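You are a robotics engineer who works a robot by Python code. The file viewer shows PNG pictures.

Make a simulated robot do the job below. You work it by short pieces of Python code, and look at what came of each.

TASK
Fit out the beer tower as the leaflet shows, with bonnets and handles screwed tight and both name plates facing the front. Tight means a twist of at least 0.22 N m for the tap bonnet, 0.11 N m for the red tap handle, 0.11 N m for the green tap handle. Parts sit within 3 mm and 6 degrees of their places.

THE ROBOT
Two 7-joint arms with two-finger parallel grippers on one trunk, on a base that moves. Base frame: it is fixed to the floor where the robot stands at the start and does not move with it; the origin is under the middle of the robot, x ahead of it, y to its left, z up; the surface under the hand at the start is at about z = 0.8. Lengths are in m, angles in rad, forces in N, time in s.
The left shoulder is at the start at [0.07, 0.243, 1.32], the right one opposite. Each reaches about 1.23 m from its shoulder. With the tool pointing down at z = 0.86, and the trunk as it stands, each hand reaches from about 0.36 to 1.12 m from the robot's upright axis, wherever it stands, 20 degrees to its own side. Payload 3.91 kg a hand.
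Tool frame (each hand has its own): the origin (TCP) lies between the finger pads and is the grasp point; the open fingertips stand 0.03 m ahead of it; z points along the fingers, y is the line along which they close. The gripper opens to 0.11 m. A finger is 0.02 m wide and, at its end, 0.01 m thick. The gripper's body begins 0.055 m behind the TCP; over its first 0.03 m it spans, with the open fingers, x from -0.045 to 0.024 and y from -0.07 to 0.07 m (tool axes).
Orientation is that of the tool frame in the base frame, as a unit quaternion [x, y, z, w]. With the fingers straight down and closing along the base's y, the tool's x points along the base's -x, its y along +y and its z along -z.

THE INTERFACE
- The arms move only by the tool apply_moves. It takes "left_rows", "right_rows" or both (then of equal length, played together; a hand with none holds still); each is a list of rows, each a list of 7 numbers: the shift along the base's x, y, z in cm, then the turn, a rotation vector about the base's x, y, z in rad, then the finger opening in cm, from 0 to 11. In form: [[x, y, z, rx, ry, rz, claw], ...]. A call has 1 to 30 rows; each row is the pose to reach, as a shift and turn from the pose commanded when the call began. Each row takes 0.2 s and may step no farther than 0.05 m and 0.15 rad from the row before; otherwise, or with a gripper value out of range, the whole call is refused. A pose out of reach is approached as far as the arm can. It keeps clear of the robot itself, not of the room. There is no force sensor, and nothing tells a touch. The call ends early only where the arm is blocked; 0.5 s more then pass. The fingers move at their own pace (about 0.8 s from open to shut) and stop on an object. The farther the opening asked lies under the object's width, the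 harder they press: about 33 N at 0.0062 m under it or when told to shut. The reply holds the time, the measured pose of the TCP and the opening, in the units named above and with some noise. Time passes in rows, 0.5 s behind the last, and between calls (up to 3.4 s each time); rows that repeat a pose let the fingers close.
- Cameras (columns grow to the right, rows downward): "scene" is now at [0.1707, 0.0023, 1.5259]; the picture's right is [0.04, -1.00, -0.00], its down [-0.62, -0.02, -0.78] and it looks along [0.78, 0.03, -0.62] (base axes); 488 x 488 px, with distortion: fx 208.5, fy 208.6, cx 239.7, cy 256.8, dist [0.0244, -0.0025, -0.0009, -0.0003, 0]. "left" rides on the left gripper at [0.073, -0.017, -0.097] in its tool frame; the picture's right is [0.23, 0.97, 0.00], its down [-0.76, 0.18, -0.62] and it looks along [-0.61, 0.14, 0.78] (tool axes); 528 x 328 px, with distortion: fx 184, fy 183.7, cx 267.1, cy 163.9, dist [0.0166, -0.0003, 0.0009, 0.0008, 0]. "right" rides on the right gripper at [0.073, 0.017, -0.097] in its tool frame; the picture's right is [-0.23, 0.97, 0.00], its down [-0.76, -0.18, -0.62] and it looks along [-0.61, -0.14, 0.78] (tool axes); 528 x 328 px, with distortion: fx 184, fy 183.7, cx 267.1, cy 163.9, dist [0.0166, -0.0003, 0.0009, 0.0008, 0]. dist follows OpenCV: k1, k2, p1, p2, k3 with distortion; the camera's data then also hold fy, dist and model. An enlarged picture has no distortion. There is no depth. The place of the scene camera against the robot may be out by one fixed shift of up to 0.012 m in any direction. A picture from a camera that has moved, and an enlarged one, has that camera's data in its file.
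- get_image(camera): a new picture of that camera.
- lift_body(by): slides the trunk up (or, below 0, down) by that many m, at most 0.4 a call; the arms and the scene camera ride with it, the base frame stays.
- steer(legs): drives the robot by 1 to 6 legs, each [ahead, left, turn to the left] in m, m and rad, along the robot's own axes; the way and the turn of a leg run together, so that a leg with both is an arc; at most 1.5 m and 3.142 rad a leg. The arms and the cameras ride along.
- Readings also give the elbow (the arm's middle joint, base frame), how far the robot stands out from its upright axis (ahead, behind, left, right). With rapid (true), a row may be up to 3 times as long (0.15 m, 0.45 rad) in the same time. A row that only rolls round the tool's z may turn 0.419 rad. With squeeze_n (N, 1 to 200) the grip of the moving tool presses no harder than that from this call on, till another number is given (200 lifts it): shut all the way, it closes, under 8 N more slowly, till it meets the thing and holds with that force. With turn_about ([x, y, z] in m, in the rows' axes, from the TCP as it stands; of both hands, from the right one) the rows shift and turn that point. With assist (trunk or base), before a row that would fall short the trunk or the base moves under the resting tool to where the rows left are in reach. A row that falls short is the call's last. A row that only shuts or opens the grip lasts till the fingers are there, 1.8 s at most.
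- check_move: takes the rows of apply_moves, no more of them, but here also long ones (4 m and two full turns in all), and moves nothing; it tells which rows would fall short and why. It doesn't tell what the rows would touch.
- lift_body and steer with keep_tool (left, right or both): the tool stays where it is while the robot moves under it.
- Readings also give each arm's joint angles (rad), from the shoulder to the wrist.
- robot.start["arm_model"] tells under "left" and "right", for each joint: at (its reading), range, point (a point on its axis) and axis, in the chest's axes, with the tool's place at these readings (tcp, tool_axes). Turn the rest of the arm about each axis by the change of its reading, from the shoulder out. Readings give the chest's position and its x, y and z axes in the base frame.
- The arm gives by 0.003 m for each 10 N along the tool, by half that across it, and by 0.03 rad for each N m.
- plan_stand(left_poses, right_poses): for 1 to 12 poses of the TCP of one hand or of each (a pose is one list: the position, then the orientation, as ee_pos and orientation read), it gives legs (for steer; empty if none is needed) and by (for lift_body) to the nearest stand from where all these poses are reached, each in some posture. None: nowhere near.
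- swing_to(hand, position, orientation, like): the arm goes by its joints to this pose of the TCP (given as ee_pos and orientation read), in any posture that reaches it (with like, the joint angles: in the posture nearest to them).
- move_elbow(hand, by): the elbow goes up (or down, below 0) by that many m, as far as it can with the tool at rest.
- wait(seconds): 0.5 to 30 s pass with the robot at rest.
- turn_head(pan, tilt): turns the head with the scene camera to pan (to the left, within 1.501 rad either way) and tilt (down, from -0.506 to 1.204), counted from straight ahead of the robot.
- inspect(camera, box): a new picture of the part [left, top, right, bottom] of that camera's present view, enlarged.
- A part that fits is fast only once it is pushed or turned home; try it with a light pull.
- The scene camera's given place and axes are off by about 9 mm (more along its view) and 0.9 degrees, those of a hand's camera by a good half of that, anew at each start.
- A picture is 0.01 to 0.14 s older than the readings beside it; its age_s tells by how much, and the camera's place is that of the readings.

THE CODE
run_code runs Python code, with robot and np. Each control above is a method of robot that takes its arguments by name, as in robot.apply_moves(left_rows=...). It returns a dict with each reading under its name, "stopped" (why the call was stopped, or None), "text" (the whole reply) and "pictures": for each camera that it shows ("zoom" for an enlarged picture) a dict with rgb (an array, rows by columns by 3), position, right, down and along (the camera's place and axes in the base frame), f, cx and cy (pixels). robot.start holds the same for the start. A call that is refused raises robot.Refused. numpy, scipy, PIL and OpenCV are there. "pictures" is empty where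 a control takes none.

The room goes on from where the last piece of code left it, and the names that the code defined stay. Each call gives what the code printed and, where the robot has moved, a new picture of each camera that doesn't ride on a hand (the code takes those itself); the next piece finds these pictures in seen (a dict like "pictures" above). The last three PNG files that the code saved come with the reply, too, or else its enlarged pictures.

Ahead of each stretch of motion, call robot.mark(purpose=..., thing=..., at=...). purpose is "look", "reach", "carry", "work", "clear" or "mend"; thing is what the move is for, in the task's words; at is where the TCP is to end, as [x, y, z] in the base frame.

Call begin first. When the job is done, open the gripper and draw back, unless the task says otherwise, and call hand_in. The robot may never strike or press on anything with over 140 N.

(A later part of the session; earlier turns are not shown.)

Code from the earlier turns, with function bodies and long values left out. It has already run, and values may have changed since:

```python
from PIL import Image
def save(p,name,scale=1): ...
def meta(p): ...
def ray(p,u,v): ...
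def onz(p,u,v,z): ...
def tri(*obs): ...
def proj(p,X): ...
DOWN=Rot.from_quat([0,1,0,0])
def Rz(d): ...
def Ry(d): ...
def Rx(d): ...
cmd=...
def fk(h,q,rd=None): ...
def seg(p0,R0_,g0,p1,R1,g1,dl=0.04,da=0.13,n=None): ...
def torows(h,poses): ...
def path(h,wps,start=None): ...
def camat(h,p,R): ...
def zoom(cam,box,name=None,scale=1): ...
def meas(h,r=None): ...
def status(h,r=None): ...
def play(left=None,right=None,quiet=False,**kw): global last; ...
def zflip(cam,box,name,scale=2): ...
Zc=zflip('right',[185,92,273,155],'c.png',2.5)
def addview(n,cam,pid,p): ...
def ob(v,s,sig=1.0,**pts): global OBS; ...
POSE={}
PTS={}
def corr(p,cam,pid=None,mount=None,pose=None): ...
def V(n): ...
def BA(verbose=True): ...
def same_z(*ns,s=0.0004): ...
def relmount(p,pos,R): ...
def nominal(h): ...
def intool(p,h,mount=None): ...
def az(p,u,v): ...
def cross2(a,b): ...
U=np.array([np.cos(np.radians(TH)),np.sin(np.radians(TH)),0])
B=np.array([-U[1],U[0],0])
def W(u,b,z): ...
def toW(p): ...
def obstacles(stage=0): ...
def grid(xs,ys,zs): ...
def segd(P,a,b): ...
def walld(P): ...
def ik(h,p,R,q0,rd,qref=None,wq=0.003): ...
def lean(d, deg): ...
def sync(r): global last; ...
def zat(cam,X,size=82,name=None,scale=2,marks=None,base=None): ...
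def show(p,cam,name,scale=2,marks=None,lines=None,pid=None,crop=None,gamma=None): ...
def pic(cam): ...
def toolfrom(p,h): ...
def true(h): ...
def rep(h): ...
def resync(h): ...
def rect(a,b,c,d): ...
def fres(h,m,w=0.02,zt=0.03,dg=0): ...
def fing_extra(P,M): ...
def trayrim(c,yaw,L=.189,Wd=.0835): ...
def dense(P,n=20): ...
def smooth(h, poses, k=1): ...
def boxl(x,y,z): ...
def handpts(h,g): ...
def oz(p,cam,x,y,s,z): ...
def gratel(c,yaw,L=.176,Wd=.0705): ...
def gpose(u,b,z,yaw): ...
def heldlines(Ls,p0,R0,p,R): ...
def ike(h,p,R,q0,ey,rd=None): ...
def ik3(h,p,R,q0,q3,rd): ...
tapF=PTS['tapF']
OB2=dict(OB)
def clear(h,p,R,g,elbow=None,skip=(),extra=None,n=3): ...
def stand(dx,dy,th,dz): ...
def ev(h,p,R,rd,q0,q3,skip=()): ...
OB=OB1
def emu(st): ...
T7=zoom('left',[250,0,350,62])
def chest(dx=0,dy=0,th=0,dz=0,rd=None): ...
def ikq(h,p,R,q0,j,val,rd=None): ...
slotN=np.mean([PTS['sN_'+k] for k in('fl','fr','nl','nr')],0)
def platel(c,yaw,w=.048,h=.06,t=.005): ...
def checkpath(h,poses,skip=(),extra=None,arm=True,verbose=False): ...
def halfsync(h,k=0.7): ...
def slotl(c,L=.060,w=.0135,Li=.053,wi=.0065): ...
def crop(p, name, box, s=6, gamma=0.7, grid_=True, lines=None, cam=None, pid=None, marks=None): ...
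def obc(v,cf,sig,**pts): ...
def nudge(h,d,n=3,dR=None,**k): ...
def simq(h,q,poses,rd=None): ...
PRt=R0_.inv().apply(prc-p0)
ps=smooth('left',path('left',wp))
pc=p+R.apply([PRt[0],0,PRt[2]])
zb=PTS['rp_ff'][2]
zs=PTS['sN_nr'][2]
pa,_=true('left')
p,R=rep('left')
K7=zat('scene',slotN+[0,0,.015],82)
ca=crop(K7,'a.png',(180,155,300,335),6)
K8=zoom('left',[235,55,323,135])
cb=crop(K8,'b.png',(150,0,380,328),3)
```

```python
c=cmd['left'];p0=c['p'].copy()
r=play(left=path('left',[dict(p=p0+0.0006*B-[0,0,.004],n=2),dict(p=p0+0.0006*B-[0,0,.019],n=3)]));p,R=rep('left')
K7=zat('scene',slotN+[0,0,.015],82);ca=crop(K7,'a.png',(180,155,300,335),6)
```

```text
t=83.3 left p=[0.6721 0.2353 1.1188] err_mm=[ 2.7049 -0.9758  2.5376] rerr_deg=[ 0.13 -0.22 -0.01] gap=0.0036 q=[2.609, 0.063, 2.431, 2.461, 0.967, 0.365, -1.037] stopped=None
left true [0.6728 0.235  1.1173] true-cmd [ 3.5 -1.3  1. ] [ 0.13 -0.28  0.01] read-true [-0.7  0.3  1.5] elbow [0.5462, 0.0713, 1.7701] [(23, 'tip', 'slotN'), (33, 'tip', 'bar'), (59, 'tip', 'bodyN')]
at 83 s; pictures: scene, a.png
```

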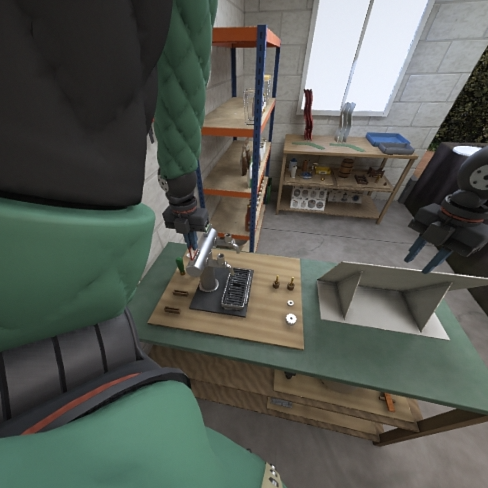

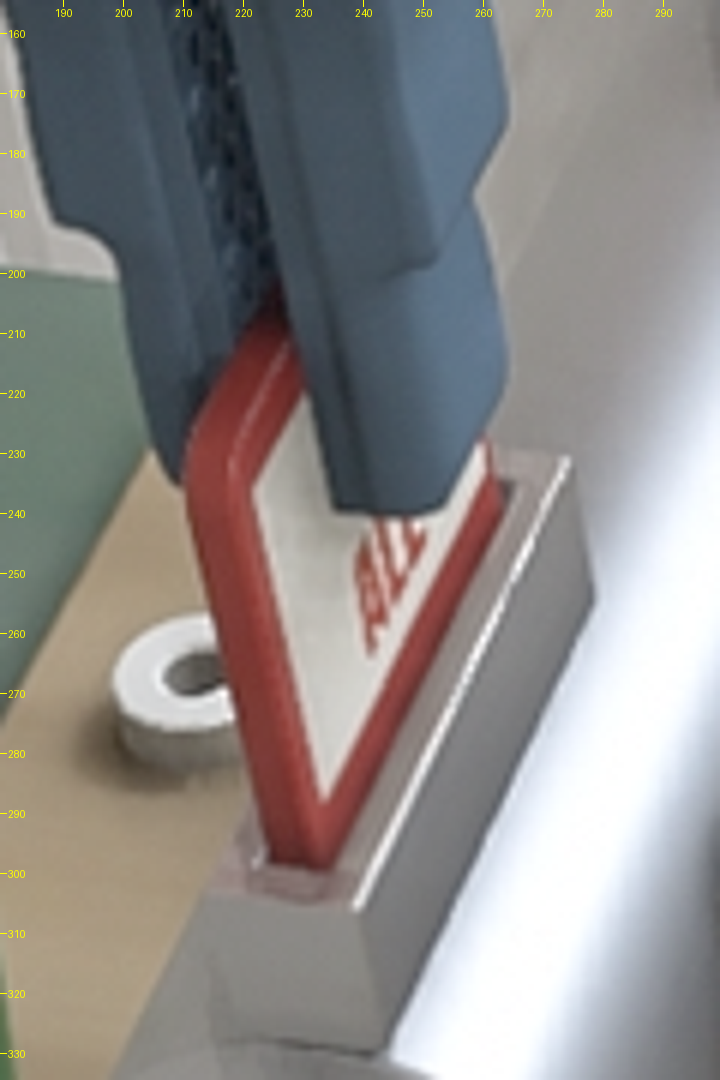

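```python
OB['plateN']=OB2['plateN'];OB.pop('pr',None)
c=cmd['left'];p0=c['p'].copy()
park=np.array([.83,.405,1.18])
wpL=[dict(p=p0+[0,0,.003],n=1),dict(g=2.5,n=1),dict(p=p0+[0,0,.055],dl=.028),dict(p=park,R=Rz(-100)*DOWN,g=4.0)]
psL=path('left',wpL);checkpath('left',psL,skip=['plateN'])
Rl=Rz(133)*DOWN
lev=PTS['lev1'];pg=lev+[0,0,.005]
wpR=[dict(p=[.79,-.10,1.15],R=Rl,g=2.8),dict(p=pg+[0,0,.12]),dict(p=pg+[0,0,.05],dl=.03),dict(p=pg+[0,0,.035],n=1)]
psR=smooth('right',path('right',wpR));checkpath('right',psR+[(pg,Rl,2.8)],skip=['lev1'],verbose=True)
n=max(len(psL),len(psR));pad=lambda a:a+[a[-1]]*(n-len(a))
print(robot.check_move(left_rows=torows('left',pad(psL)),right_rows=torows('right',pad(psR)))['text'])
```

```text
rows 14 clear [(25, 'tip', 'slotN', 0), (35, 'tip', 'bar', 0), (59, 'tip', 'bodyN', 1), (65, 'tip', 'plateF', 7), (79, 'tip', 'tapN', 2), (87, 'cam', 'wall', 13)] q_end [2.26 0.05 2.   2.   1.01 0.95 0.14] elbow [0.67 0.02 1.64] elbow-wall 0.505
0 [ 2.09  0.39 -2.07  1.93 -1.2   1.16  1.73] 0.0 [ 0.39 -0.65  1.55]
1 [ 2.07  0.32 -2.05  1.9  -1.19  1.16  1.76] 0.0 [ 0.42 -0.62  1.55]
2 [ 2.06  0.26 -2.04  1.86 -1.18  1.15  1.78] 0.0 [ 0.44 -0.59  1.55]
3 [ 2.04  0.2  -2.02  1.81 -1.17  1.15  1.8 ] 0.0 [ 0.46 -0.57  1.54]
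4 [ 2.03  0.13 -2.01  1.76 -1.16  1.15  1.82] 0.0 [ 0.48 -0.54  1.54]
5 [ 2.01  0.07 -2.    1.71 -1.15  1.16  1.83] 0.0 [ 0.5  -0.51  1.53]
6 [ 1.99  0.01 -1.99  1.66 -1.15  1.15  1.84] 0.0 [ 0.52 -0.48  1.52]
7 [ 1.96 -0.03 -2.    1.62 -1.16  1.14  1.85] 0.0 [ 0.53 -0.46  1.51]
8 [ 1.93 -0.07 -2.02  1.59 -1.18  1.12  1.86] 0.0 [ 0.54 -0.45  1.49]
9 [ 1.89 -0.11 -2.04  1.55 -1.2   1.1   1.87] 0.0 [ 0.56 -0.43  1.47]
10 [ 1.86 -0.15 -2.06  1.51 -1.21  1.08  1.87] 0.0 [ 0.57 -0.41  1.45]
11 [ 1.82 -0.18 -2.08  1.47 -1.23  1.06  1.87] 0.0 [ 0.57 -0.4   1.43]
12 [ 1.79 -0.19 -2.1   1.45 -1.25  1.04  1.88] 0.0 [ 0.58 -0.39  1.41]
13 [ 1.76 -0.2  -2.12  1.44 -1.26  1.02  1.88] 0.0 [ 0.58 -0.39  1.4 ]
14 [ 1.74 -0.21 -2.14  1.42 -1.28  1.01  1.88] 0.0 [ 0.58 -0.38  1.38]
15 [ 1.72 -0.22 -2.16  1.41 -1.29  0.99  1.88] 0.0 [ 0.59 -0.38  1.37]
16 [ 1.67 -0.24 -2.19  1.38 -1.31  0.97  1.88] 0.0 [ 0.59 -0.37  1.35]
rows 17 clear [(28, 'tip', 'lev2', 16), (30, 'finger', 'lev2', 16), (57, 'body', 'lev2', 16), (61, 'tip', 'leaf', 4), (88, 'forearm', 'leaf', 15), (97, 'finger', 'leaf', 4)] q_end [ 1.67 -0.24 -2.19  1.38 -1.31  0.97  1.88] elbow [ 0.59 -0.37  1.35] elbow-wall 0.94
every row is in reach
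at 83 s; pictures: scene
```

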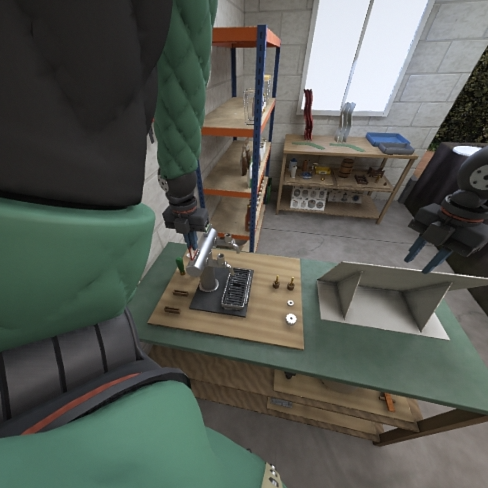

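```python
park=np.array([.735,.405,1.175]);wpL[-1]['p']=park
psL=path('left',wpL);checkpath('left',psL,skip=['plateN'])
robot.mark(purpose='clear',thing='red name plate',at=park.tolist())
r=play(left=psL);rep('left')
robot.mark(purpose='reach',thing='tap lever',at=pg.tolist())
r=play(right=psR);rep('right')
def cyl(c,r,n=40):
    t=np.linspace(0,2*np.pi,n);return c+r*np.stack([np.cos(t),np.sin(t),0*t],1)
M1=zat('right',lev-[0,0,.02],110);show(M1,'right','a.png',2,lines=[cyl(lev,.0026),cyl(lev-[0,0,.046],.0135),np.array([lev,lev-[0,0,.06]])],gamma=.8)
M2=zat('scene',W(0,.08,1.07),82);show(M2,'scene','b.png',2,marks=['tapF','tapN'],gamma=.7)
```

```text
rows 14 clear [(25, 'tip', 'slotN', 0), (35, 'tip', 'bar', 0), (59, 'tip', 'bodyN', 1), (77, 'cam', 'wall', 13), (79, 'tip', 'tapN', 2), (90, 'tip', 'plateF', 7)] q_end [ 2.34  0.04  1.97  2.2   1.03  0.86 -0.02] elbow [0.65 0.02 1.68] elbow-wall 0.505
t=87.9 left p=[0.7366 0.4023 1.1726] err_mm=[ 1.6 -2.7 -2.4] rerr_deg=[ 0.31 -0.19  0.02] gap=0.0401 q=[2.332, 0.042, 1.979, 2.199, 1.063, 0.848, -0.042] stopped=None
left true [0.7367 0.4008 1.1712] true-cmd [ 1.7 -4.2 -3.8] [0.27 0.11 0.03] read-true [-0.1  1.5  1.4] elbow [0.639, 0.0251, 1.6816] [(82, 'cam', 'wall'), (104, 'cable', 'wall'), (138, 'ball', 'wall')]
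t=92.2 right p=[ 0.8276 -0.0329  0.9155] err_mm=[ 2.4017 -4.4014 -1.6297] rerr_deg=[0.14 0.32 0.08] gap=0.0282 q=[1.682, -0.19, -2.115, 1.41, -1.349, 1.031, 1.885] stopped=None
right true [ 0.8272 -0.0316  0.9149] true-cmd [ 2.  -3.1 -2.2] [0.12 0.27 0.02] read-true [ 0.4 -1.3  0.6] elbow [0.5715, -0.3935, 1.3607] [(9, 'tip', 'lev1'), (27, 'tip', 'lev2'), (43, 'finger', 'lev1')]
at 92 s; pictures: scene, a.png, b.png
```

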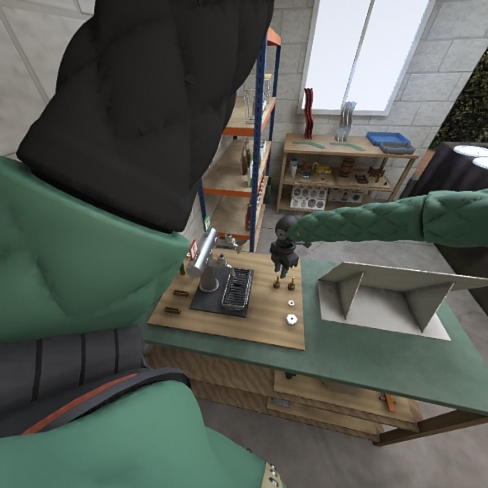

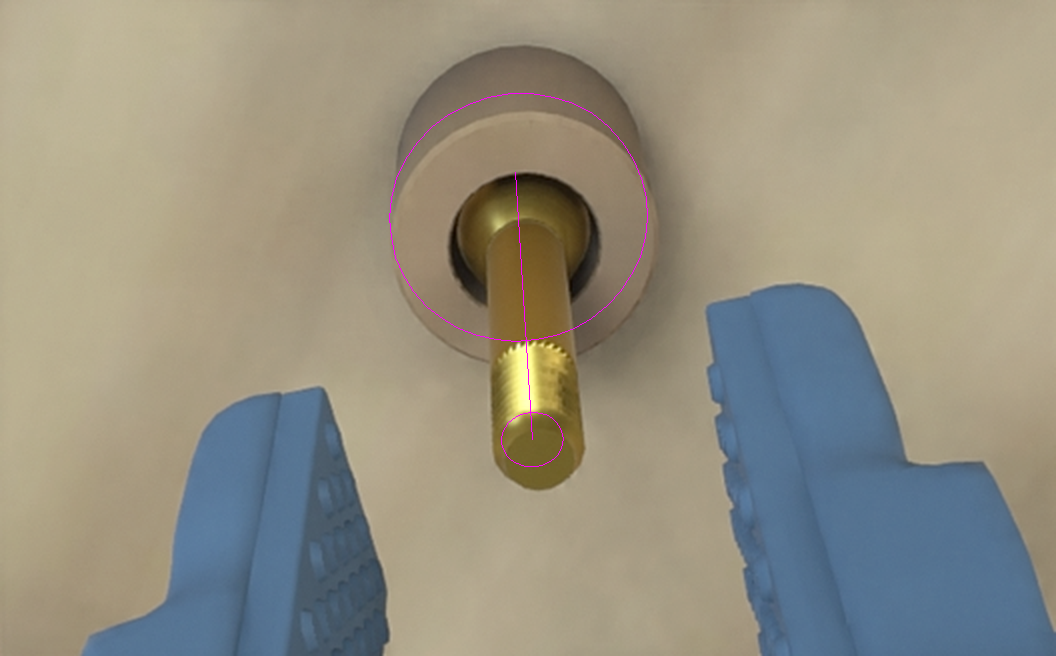

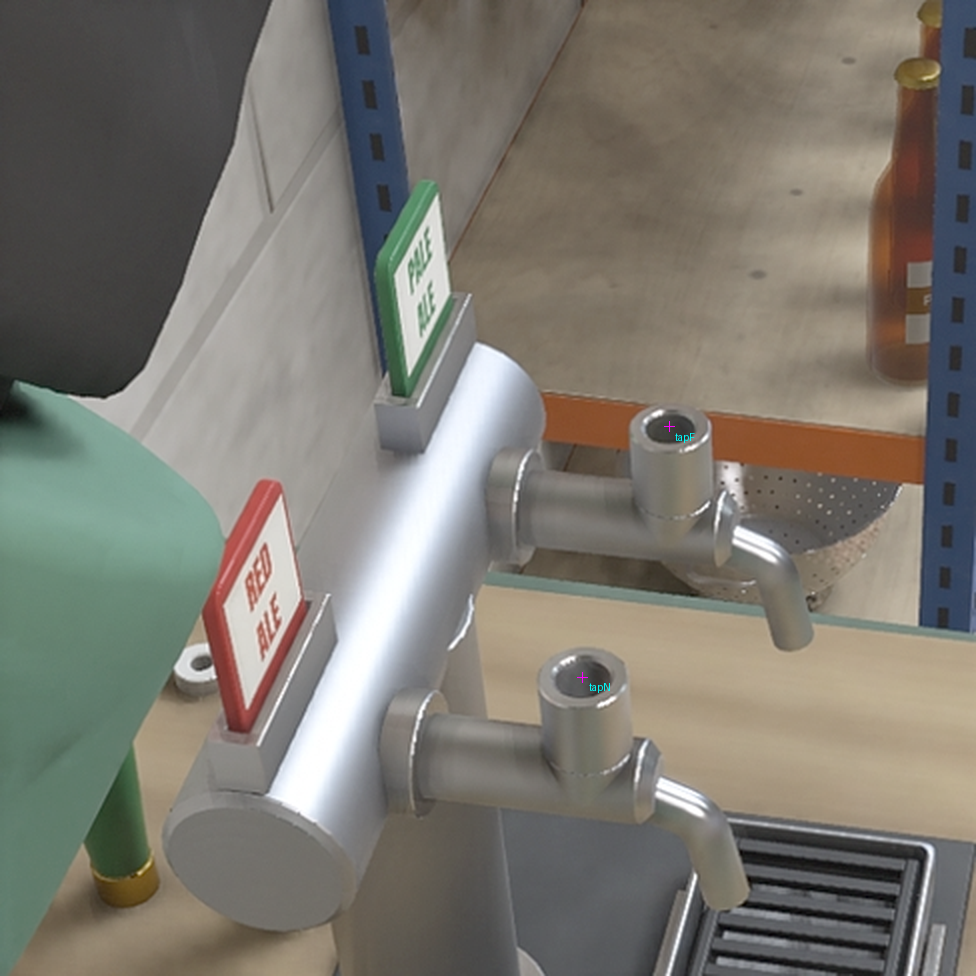

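```python
def seenat(p,cam,x,y,s,z): return onz(corr(p,cam),(x+.5)/s-.5,(y+.5)/s-.5,z)
X=seenat(M1,'right',538,458,2,lev[2]);print(X-lev)
resync('right')
pg=X+[0,0,.005]
r=play(right=path('right',[dict(p=pg+[0,0,.01],R=Rl,g=2.2,n=2),dict(p=pg,n=2),dict(g=0,n=1)]));p0,R0_=rep('right')
M1=zat('right',lev-[0,0,.03],110);show(M1,'right','a.png',2,lines=[cyl(X-[0,0,.044],.0135),np.array([p0,p0+R0_.apply([0,0,.07])])],gamma=.8)
wp=[dict(p=pg+[0,0,.03],dl=.012),dict(p=pg+[0,0,.12]),dict(p=tapF-0.07*B+[0,0,.10]),dict(p=tapF+[0,0,.088],dl=.025),dict(p=tapF+[0,0,.083],n=1)]
ps=smooth('right',path('right',wp));heldl=[(grid([0],[0],np.linspace(0,.07,8)),.007,'held')]
checkpath('right',ps,skip=['lev1'],extra=heldl)
print(robot.check_move(right_rows=torows('right',ps+path('right',[dict(p=tapF+[0,0,.04])],start=ps[-1])))['text'])
```

```text
[-0.0013  0.0013  0.    ]
t=94.1 right p=[ 0.8268 -0.0277  0.8821] err_mm=[ 2.9137 -0.4568 -0.0297] rerr_deg=[ 0.21 -0.09  0.08] gap=0.0066 q=[1.597, -0.187, -2.093, 1.384, -1.443, 1.052, 1.906] stopped=None
right true [ 0.8253 -0.0266  0.8821] true-cmd [ 1.4  0.6 -0.1] [ 0.1  -0.1   0.01] read-true [ 1.5 -1.1  0. ] elbow [0.5766, -0.3977, 1.3217] [(-3, 'tip', 'lev1'), (10, 'finger', 'lev1'), (36, 'finger', 'lev2')]
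rows 15 clear [(-1, 'held', 'tapF', 14), (26, 'held', 'bodyF', 14), (34, 'held', 'sp1F', 14), (36, 'tip', 'lev2', 0), (41, 'finger', 'lev2', 0), (43, 'held', 'lev2', 0)] q_end [ 1.61 -0.38 -1.58  1.28 -1.53  1.55  2.04] elbow [ 0.6  -0.29  1.34] elbow-wall 0.85
every row is in reach
at 94 s; pictures: scene, a.png
```

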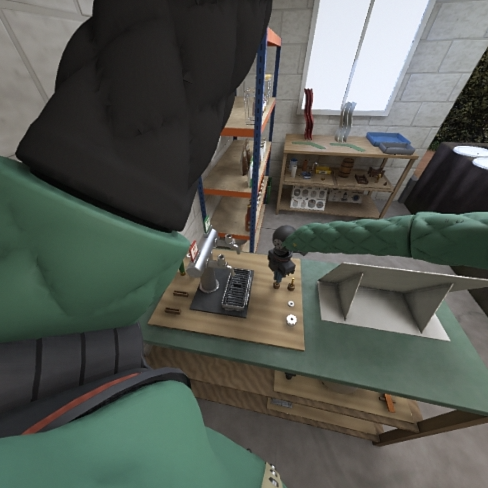

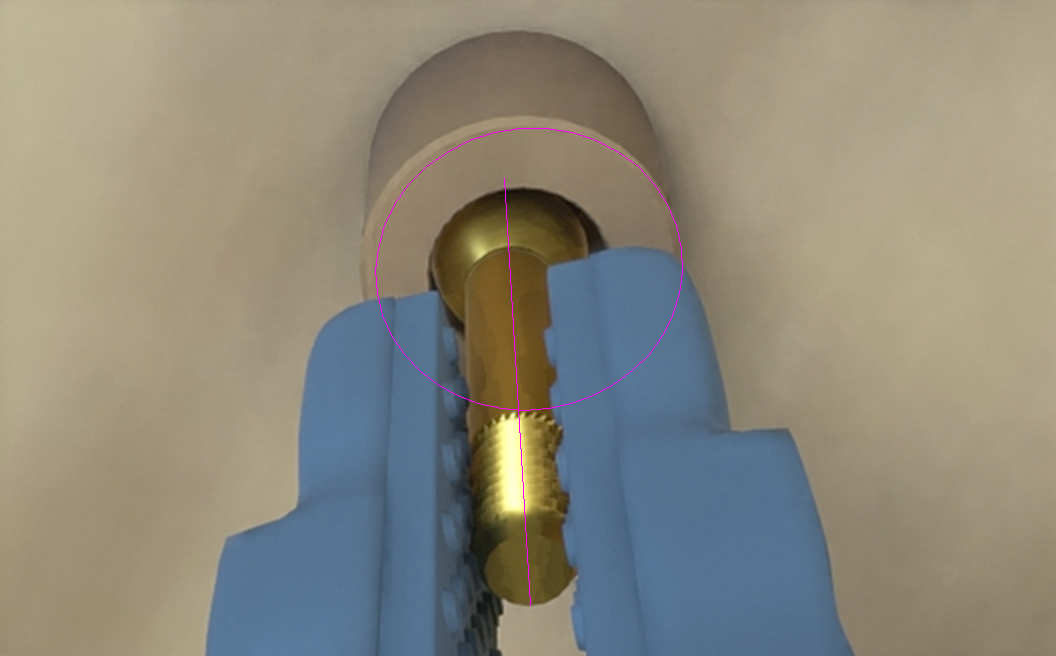

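```python
halfsync('right',.5)
robot.mark(purpose='carry',thing='tap lever',at=(tapF+[0,0,.05]).tolist())
r=play(right=ps);p,R=rep('right')
def axisl(p,R,a=0,b=.075): return np.array([p+R.apply([0,0,a]),p+R.apply([0,0,b])])
M3=zat('right',tapF+[0,0,.015],88);show(M3,'right','a.png',2,lines=[cyl(tapF,.008),cyl(tapF,.0125),axisl(p,R)],gamma=.8)
M4=zat('scene',tapF+[0,0,.02],82);ca=crop(M4,'b.png',(184,164,304,324),6,cam='scene',lines=[cyl(tapF,.0125),axisl(p,R)])
```

```text
t=97.7 right p=[0.808  0.1683 1.1367] err_mm=[ 0.7217 -0.943  -0.2685] rerr_deg=[ 0.21 -0.09  0.08] gap=0.0066 q=[1.817, -0.398, -1.775, 1.286, -1.271, 1.347, 2.002] stopped=None
right true [0.8051 0.1687 1.1367] true-cmd [-2.2 -0.5 -0.3] [ 0.28 -0.04  0.09] read-true [ 2.9 -0.4  0. ] elbow [0.5752, -0.2722, 1.4303] [(48, 'tip', 'tapF'), (61, 'tip', 'plateF'), (71, 'finger', 'plateF')]
at 98 s; pictures: scene, a.png, b.png
```

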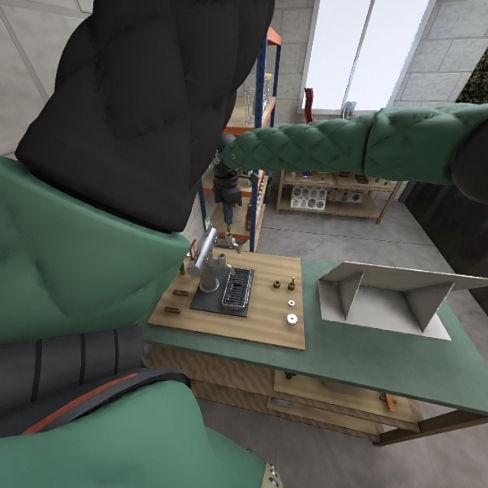

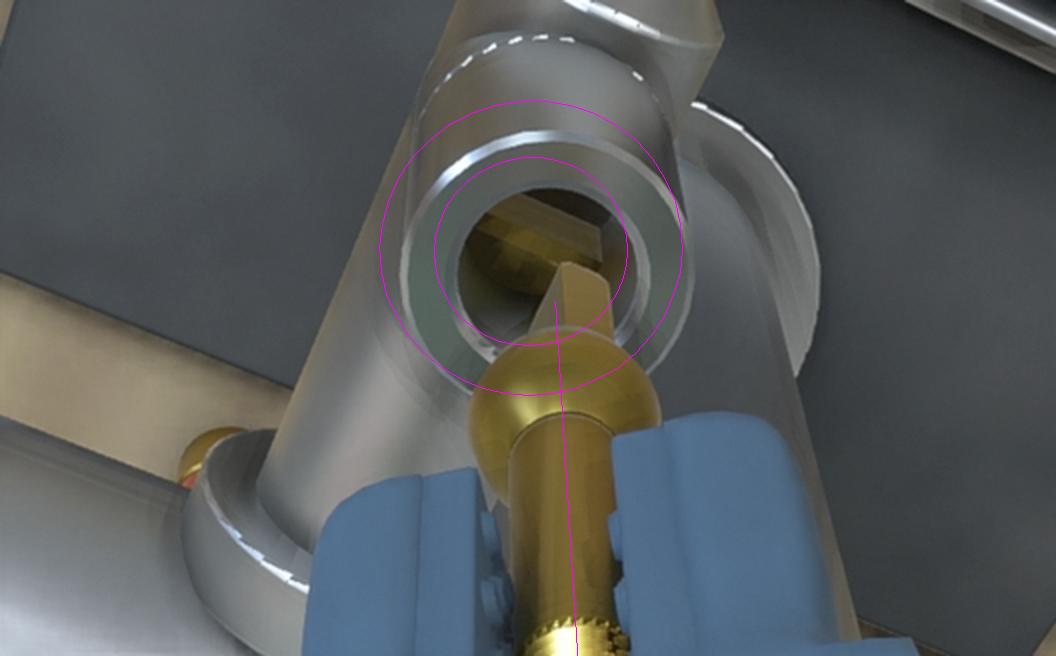

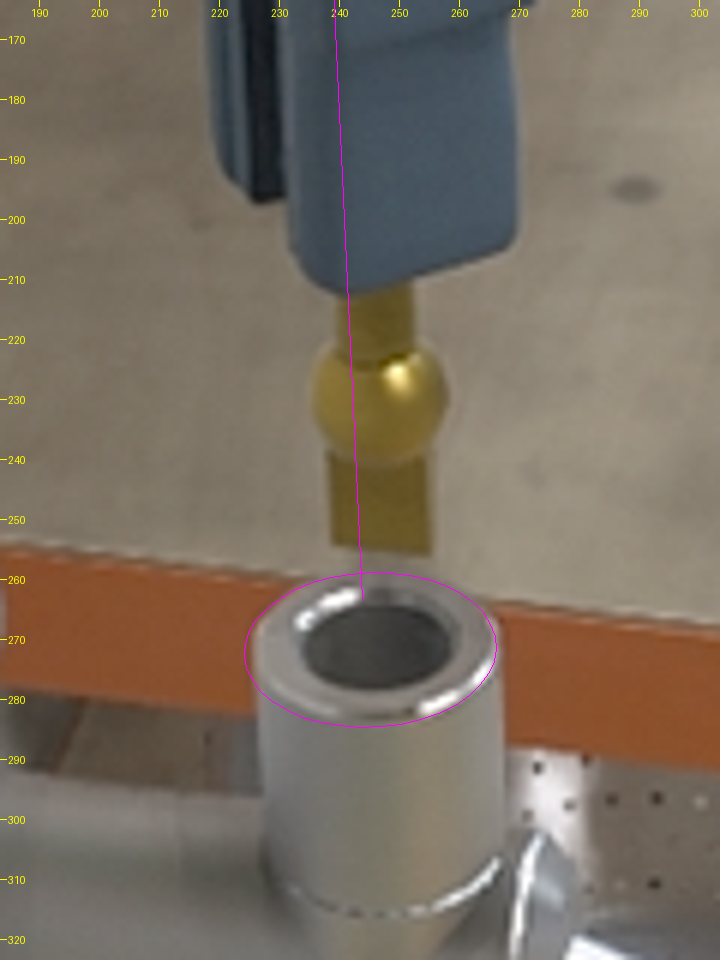

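```python
cb=crop(M3,'a.png',(195,55,345,225),6,gamma=.55)
cc=crop(T7,'b.png',(270,0,410,130),6,gamma=.5)
im=Image.fromarray(Zc['rgb']).rotate(180).crop((290,130,430,260)).resize((980,910),Image.BICUBIC);im.save('c.png')
```

```text
at 98 s; pictures: a.png, b.png, c.png
```

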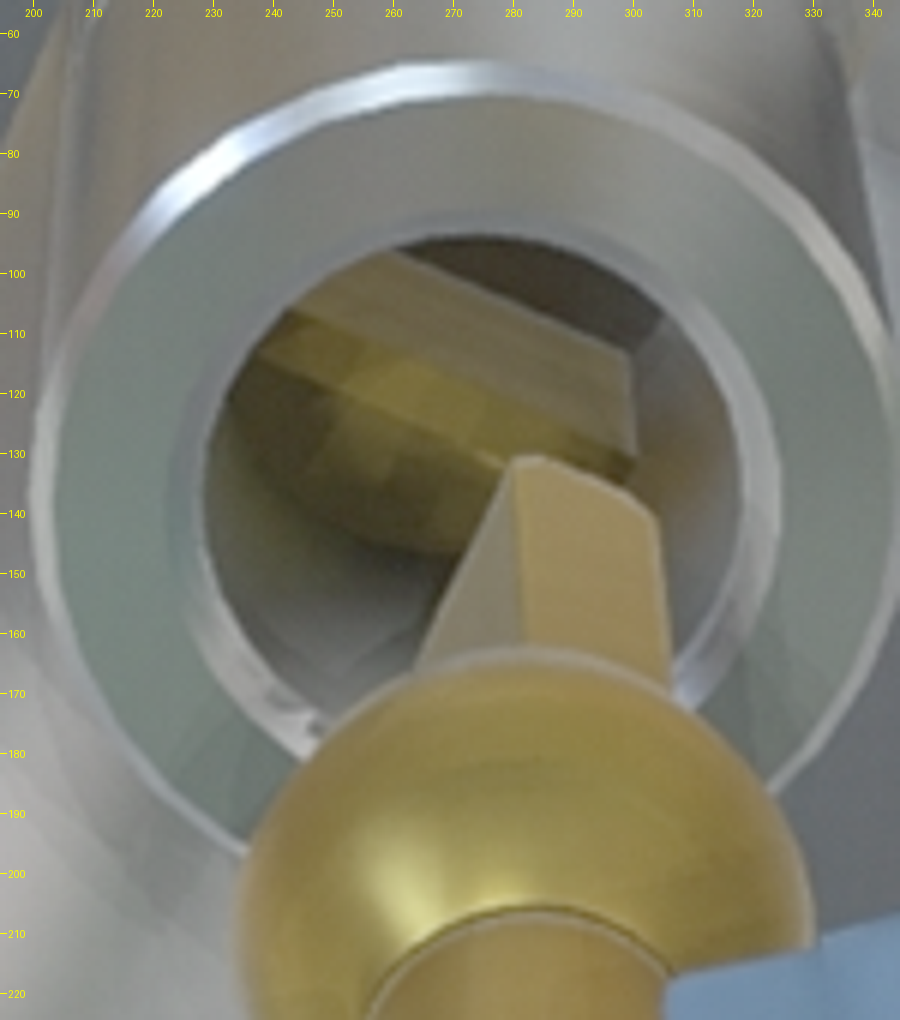

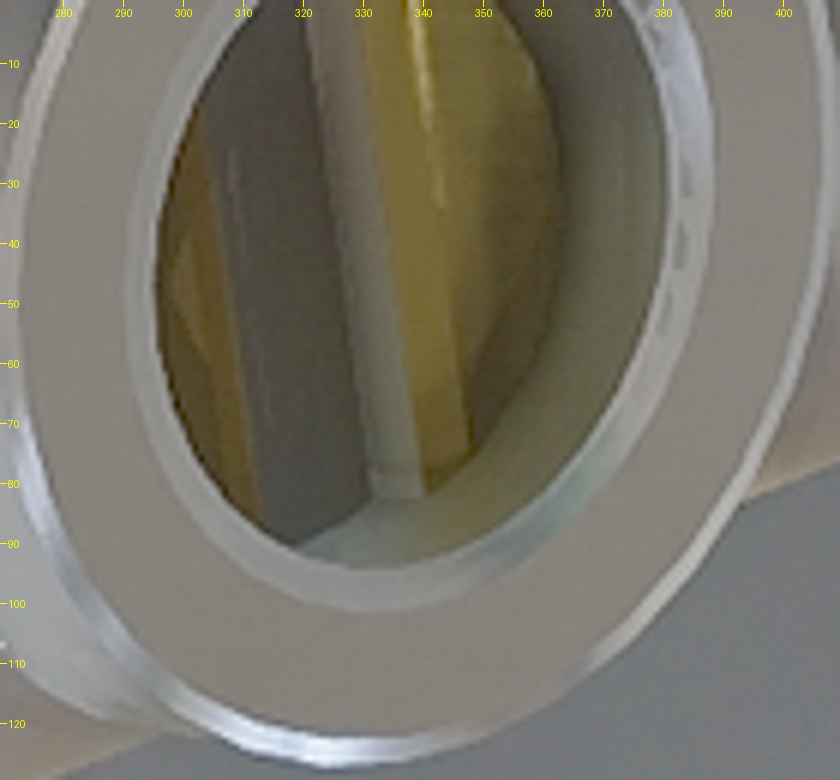

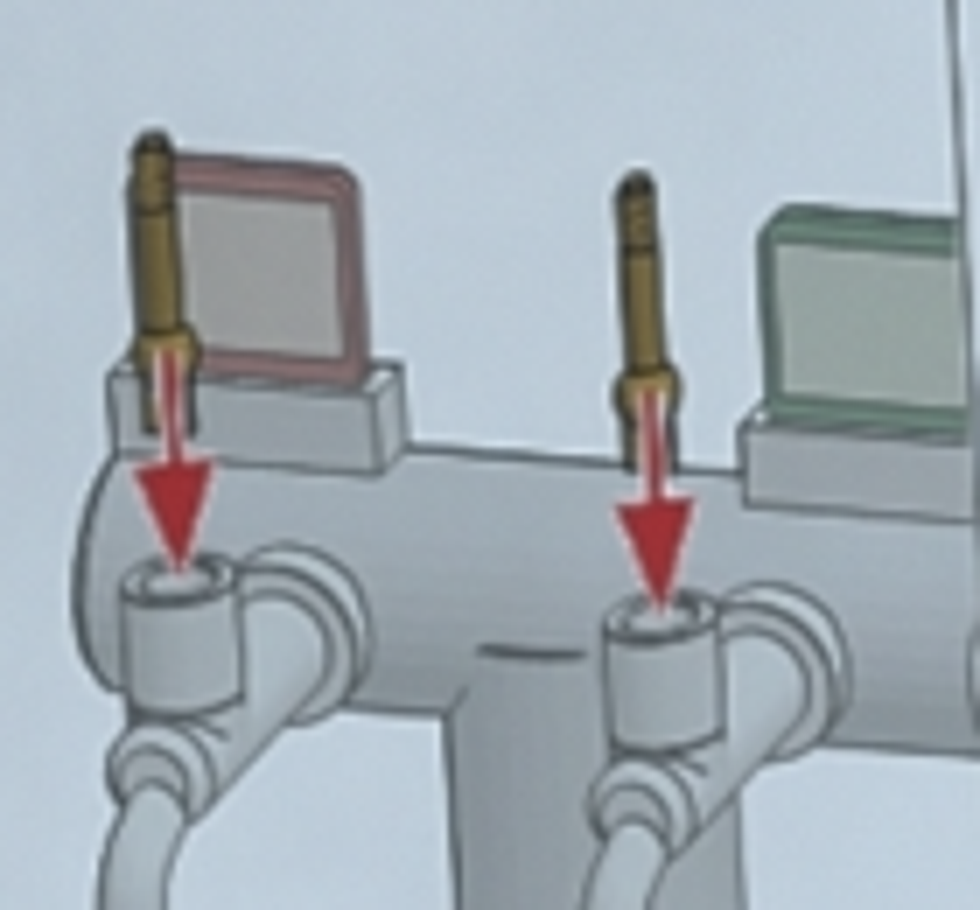

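```python
addview('M3','right','r5',M3);addview('M4','scene','s9',M4)
obc('M3',cb,1,tapF=(472,500));ob('M3',2,1.5,ball1=(565,420))
obc('M4',ca,.5,tapF=(378,648),ball1=(380,398))
M3b=zoom('right',[215,0,330,70]);show(M3b,'right','a.png',2,marks=['rFl','rFr','bpFL','bpFR','rbF'],gamma=.7)
BA(verbose=['tapF','ball1']);print(POSE['r5'])
pt,Rt=true('right');pt=pt+POSE['r5'][:3]
print('ball in tool',Rt.inv().apply(PTS['ball1']-pt),'ball-tap',PTS['ball1']-PTS['tapF'])
o,d=ray(V('M4'),*ca(381,548));t=np.linalg.lstsq(np.stack([d[:2]],1),PTS['ball1'][:2]-o[:2],rcond=None)[0][0];zb=(o+t*d)[2];print('blade bottom',o+t*d)
def yaw(a,b): d=b-a;return np.degrees(np.arctan2(d[1],d[0])),np.linalg.norm(d)
f=lambda xy,z:onz(V('M3'),*cb(*xy),z)
print('blade long',yaw(f((512,462),zb),f((415,668),zb)),'narrow',yaw(f((512,457),zb),f((657,515),zb)),'slot',yaw(f((395,248),1.03),f((630,352),1.03)),yaw(f((290,308),1.035),f((610,452),1.035)))
print([toW(f(xy,zb))-toW(PTS['ball1']) for xy in[(512,462),(657,520)]])
for r_ in[(205,485),(745,485)]: print(np.linalg.norm((f(r_,PTS['tapF'][2]-.0006)-PTS['tapF'])[:2]))
```

```text
rms 0.44748528016462524 bad [('ZR2', 'grNR', [2.3, 2.5])]
scene [ 1.9 -1.1 11.7] [-0.13 -0.18 -0.11] sd [1.3 1.7 1.5] [0.08 0.09 0.07]
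left [-2.  -1.2  7.3] [-0.45  0.2   0.04] sd [0.2 1.1 1.4] [0.07 0.08 0.06]
right [-5.6  2.3  5.3] [ 0.53 -0.09 -0.1 ] sd [0.2 1.1 1.4] [0.07 0.07 0.06]
l0 [-0.4  0.4  0.2] [-0.01  0.03  0.03]
l1 [0.8 0.1 0.4] [ 0.01 -0.04  0.01]
l2 [-0.2  1.2 -0.6] [ 0.02  0.02 -0.  ]
l3 [-0.   0.1 -0.1] [ 0.01 -0.   -0.01]
l4 [-1.8 -0.   0.2] [-0.03  0.06 -0.01]
l5 [-0.9  0.3  0.2] [ 0.    0.01 -0.  ]
r0 [1.  0.3 0.2] [-0.01 -0.02 -0.03]
r1 [-0.4 -0.3  0.1] [-0.01 -0.04 -0.01]
r2 [-0.5 -0.1  0.1] [0.   0.   0.03]
r3 [ 1.3 -0.7 -0.2] [-0.02  0.    0.01]
r4 [-0.5 -0.4  0.1] [0.   0.01 0.02]
r5 [ 1.7 -0.8 -0.5] [-0.02 -0.02 -0.  ]
s0 [ 0.3 -0.  -0.1] [0.01 0.   0.01]
s1 [-0.3  0.  -0.1] [-0.01 -0.   -0.01]
s2 [-0.1 -0.  -0. ] [-0.02 -0.01  0.01]
s3 [-0.  -0.2  0.1] [-0.    0.01 -0.01]
s4 [ 0.1  0.  -0.1] [-0.  0. -0.]
s5 [0.  0.1 0. ] [ 0.01  0.01 -0.  ]
s6 [-0.  -0.   0.1] [0.   0.   0.01]
s7 [-0.   0.1 -0.1] [ 0.    0.01 -0.  ]
s8 [ 0.1  0.  -0.1] [-0.01 -0.    0.01]
s9 [0.1 0.  0.1] [ 0.01 -0.02 -0.  ]
ball1 [0.8075 0.1671 1.0848] [0.5 0.5 1.8]
tapF [0.8074 0.1688 1.0545] [0.4 0.4 1.7]
[ 0.0017 -0.0008 -0.0005 -0.0003 -0.0004 -0.0001]
ball in tool [0.0012 0.0002 0.0514] ball-tap [ 0.0001 -0.0016  0.0303]
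blade bottom [0.8073 0.1678 1.067 ]
blade long (np.float64(96.51425942475859), np.float64(0.006027887861929816)) narrow (np.float64(-172.1318452366307), np.float64(0.004045433878632476)) slot (np.float64(-173.90235449283966), np.float64(0.007989127624972213)) (np.float64(-174.47335626967114), np.float64(0.010711732708084355))
[array([ 0.0018, -0.0041, -0.0179]), array([-0.0022, -0.0042, -0.0179])]
0.007350344755137875
0.007551509268708851
at 98 s; pictures: a.png
```

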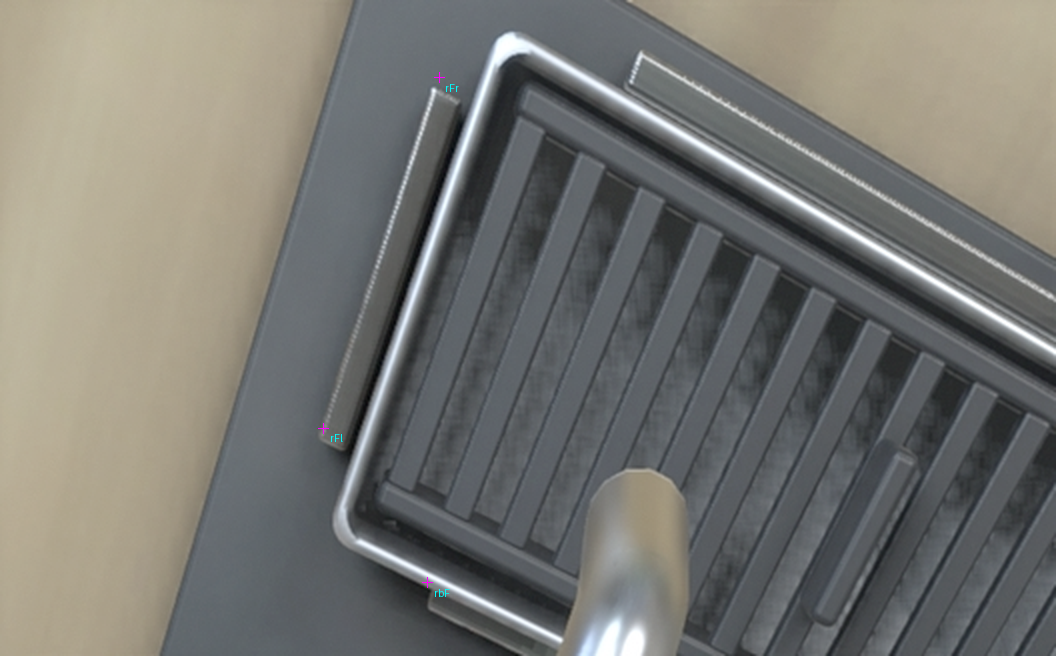

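```python
def est(h):
    p,R=true(h);pm,Rm=meas(h);return (p+pm)/2-[0,0,.0004],R
tapF=PTS['tapF'];tapN=PTS['tapN']
BT=Rt.inv().apply(PTS['ball1']-pt)
cmd['right']['p']=pt.copy();cmd['right']['R']=Rt
Rn=Rz(222.7)*DOWN
pn=tapF+[0,0,.0225]-Rn.apply(BT)
ps=path('right',[dict(p=pn,R=Rn,da=.145)]);checkpath('right',ps)
r=play(right=ps);p,R=rep('right')
M3=zat('right',tapF+[0,0,.012],88);cb=crop(M3,'a.png',(185,55,345,235),6,gamma=.6)
M4=zat('scene',tapF+[0,0,.02],82);ca=crop(M4,'b.png',(184,164,304,324),6,cam='scene',lines=[cyl(tapF,.0125)])
```

```text
rows 11 clear [(40, 'tip', 'tapF', 10), (62, 'tip', 'plateF', 0), (66, 'finger', 'plateF', 9)] q_end [ 1.67 -0.38 -1.65  1.29 -1.45  1.48  0.47] elbow [ 0.6  -0.29  1.36] elbow-wall 0.85
t=100.5 right p=[0.8077 0.1686 1.1278] err_mm=[ 1.3422  0.453  -0.5631] rerr_deg=[ 0.36  0.02 -0.03] gap=0.0066 q=[1.728, -0.386, -1.703, 1.286, -1.384, 1.419, 0.461] stopped=None
right true [0.8068 0.1679 1.1283] true-cmd [ 0.5 -0.3 -0.1] [ 0.36 -0.09 -0.08] read-true [ 0.9  0.7 -0.5] elbow [0.5838, -0.2853, 1.3905] [(40, 'tip', 'tapF'), (62, 'tip', 'plateF'), (66, 'finger', 'plateF')]
at 101 s; pictures: scene, a.png, b.png
```

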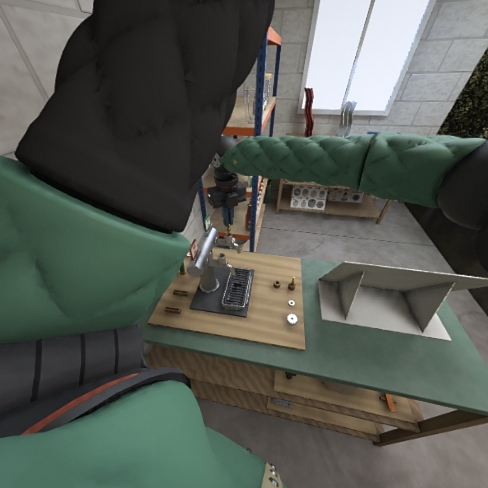

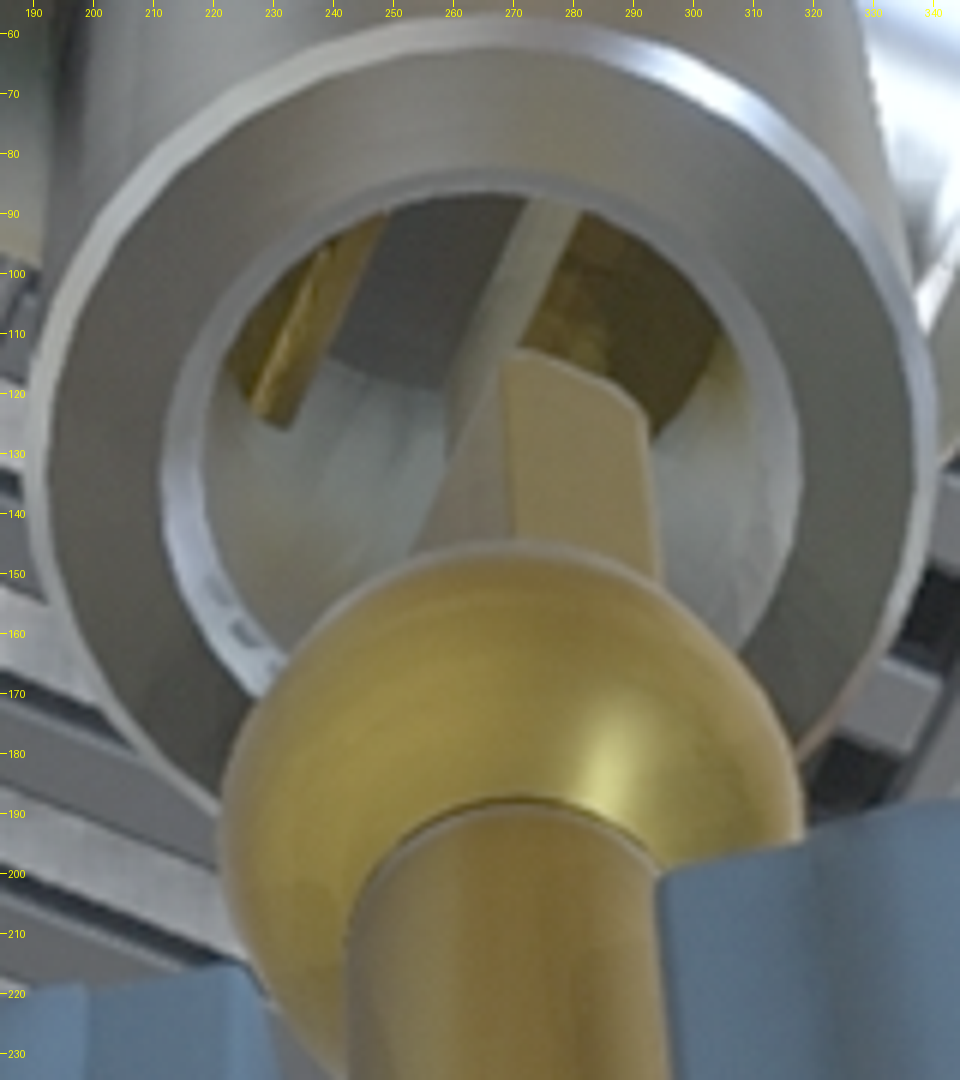

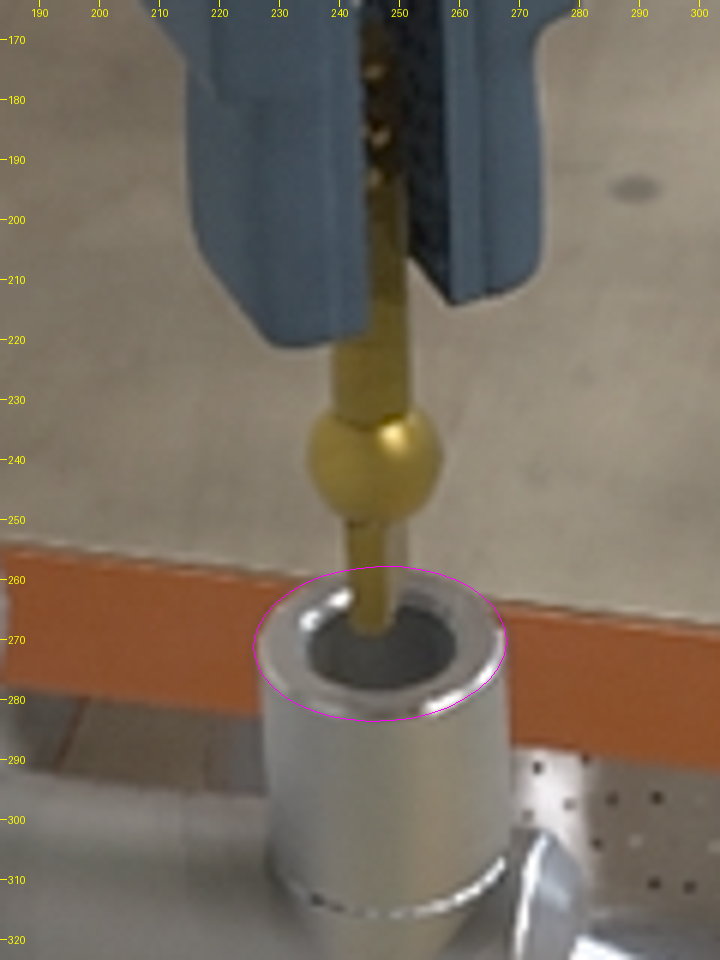

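```python
def reg(p,cam,uv,X):
    q=corr(p,cam);o,d=ray(q,*uv);e=(X-o)-d*((X-o)@d);q['position']=q['position']+e;return q
def relto(X,*views):
    # views: (picture, cam, uv of target, uv of held feature)
    Y,res=tri(*[(reg(p,cam,a,X),*b) for p,cam,a,b in views]);print('held-target mm',((Y-X)*1000).round(2),'ub',((toW(Y)-toW(X))*1000).round(2),res);return Y-X
d=relto(tapF,(M3,'right',cb(481,482),cb(512,835)),(M4,'scene',ca(382,648),ca(375,455)))
q=reg(M3,'right',cb(481,482),tapF)
f=lambda xy,z:onz(q,*cb(*xy),z)
zb=tapF[2]+d[2]-.0178
print([((toW(f(xy,zb))-toW(tapF))*1000).round(2) for xy in[(500,358),(645,415),(410,555)]])
for z in(1.030,1.035,1.04): print(z,[((toW(f(xy,z))-toW(tapF))*1000).round(2) for xy in[(390,212),(293,428),(583,208),(522,345)]])
```

```text
held-target mm [ 0.73  0.04 22.99] ub [ 0.73 -0.04 22.99] [0.0, 0.0]
[array([5.07, 1.88, 5.19]), array([ 5.18, -2.14,  5.19]), array([-0.64,  1.84,  5.19])]
1.03 [array([ -2.41,   1.36, -24.49]), array([ -9.64,   1.35, -24.49]), array([ -0.02,  -3.84, -24.49]), array([ -4.53,  -3.93, -24.49])]
1.035 [array([ -0.76,   2.14, -19.49]), array([ -7.8 ,   2.13, -19.49]), array([  1.57,  -2.93, -19.49]), array([ -2.83,  -3.01, -19.49])]
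1.04 [array([  0.89,   2.91, -14.49]), array([ -5.96,   2.91, -14.49]), array([  3.16,  -2.01, -14.49]), array([ -1.12,  -2.09, -14.49])]
at 101 s; pictures: none, as the robot has not moved
```

```python
pa,_=est('right')
nudge('right',-0.0006*U-[0,0,.020],n=4);p,R=rep('right');print('moved',(toW(est('right')[0])-toW(pa))*1000)
M3=zat('right',tapF+[0,0,.005],88);cb=crop(M3,'a.png',(175,65,355,255),5,gamma=.6)
M4=zat('scene',tapF+[0,0,.02],82);ca=crop(M4,'b.png',(184,164,304,324),6,cam='scene',lines=[cyl(tapF,.0125)])
```

```text
t=101.6 right p=[0.8056 0.1679 1.1095] err_mm=[-0.1613 -0.1823  1.1369] rerr_deg=[ 0.36  0.02 -0.14] gap=0.0066 q=[1.709, -0.387, -1.724, 1.288, -1.398, 1.401, 0.466] stopped=None
right true [0.8073 0.1684 1.1087] true-cmd [1.5 0.3 0.3] [ 0.25 -0.02 -0.16] read-true [-1.7 -0.5  0.8] elbow [0.5833, -0.2832, 1.3805] [(21, 'tip', 'tapF'), (47, 'tip', 'bodyF'), (53, 'tip', 'bar')]
moved [ -0.8398  -0.0023 -18.9272]
at 102 s; pictures: scene, a.png, b.png
```

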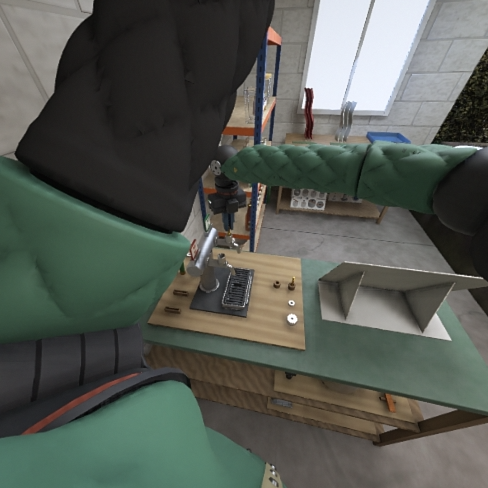

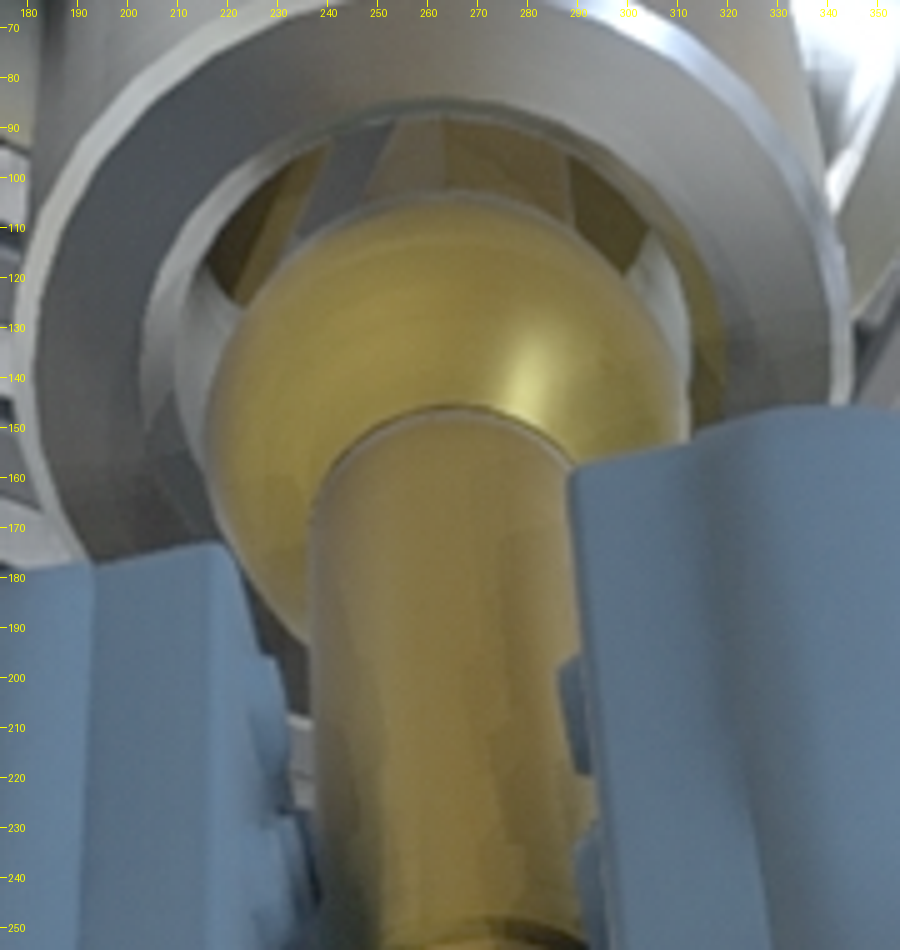

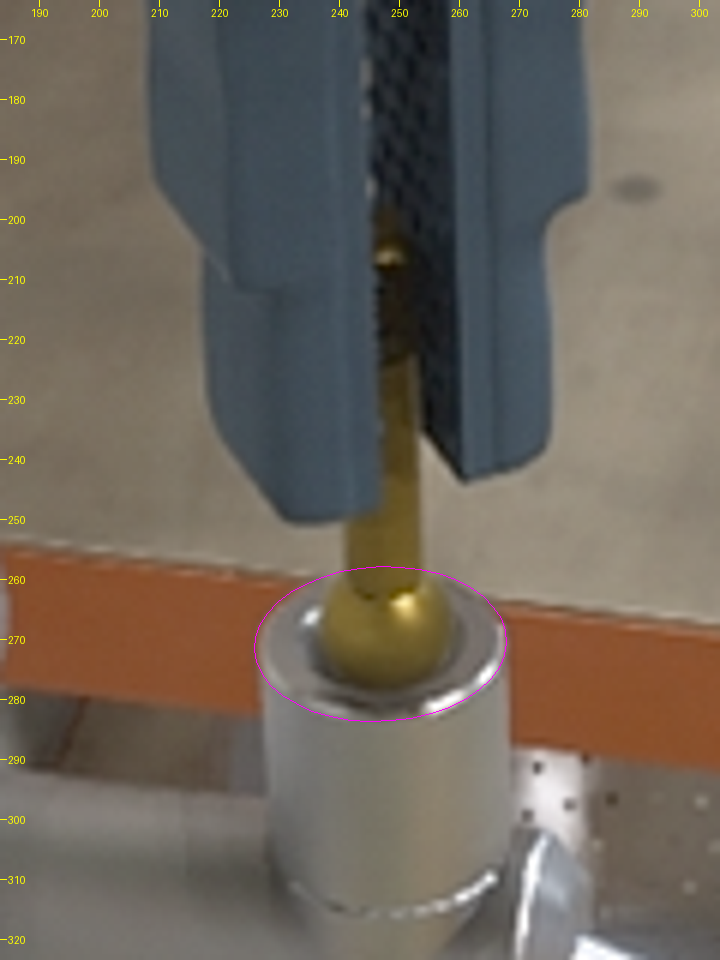

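```python
pa,_=est('right')
nudge('right',0.0003*B-[0,0,.011],n=3);p,R=rep('right');print('moved',(toW(est('right')[0])-toW(pa))*1000)
M3=zat('right',tapF+[0,0,.005],88);cb=crop(M3,'a.png',(175,45,355,235),5,gamma=.6)
M4=zat('scene',tapF+[0,0,.02],82);ca=crop(M4,'b.png',(184,164,304,324),6,cam='scene',lines=[cyl(tapF,.0125)])
```

```text
t=102.5 right p=[0.8064 0.1675 1.0989] err_mm=[ 0.6711 -0.8805  1.5369] rerr_deg=[ 0.4  -0.09 -0.25] gap=0.0066 q=[1.698, -0.387, -1.735, 1.29, -1.405, 1.389, 0.468] stopped=None
right true [0.8059 0.1693 1.0974] true-cmd [0.2 1.  0. ] [ 0.43 -0.11 -0.19] read-true [ 0.5 -1.8  1.5] elbow [0.5825, -0.2849, 1.3759] [(10, 'tip', 'tapF'), (35, 'tip', 'bodyF'), (42, 'tip', 'sp1F')]
moved [ -0.2586   0.3073 -10.9561]
at 103 s; pictures: scene, a.png, b.png
```

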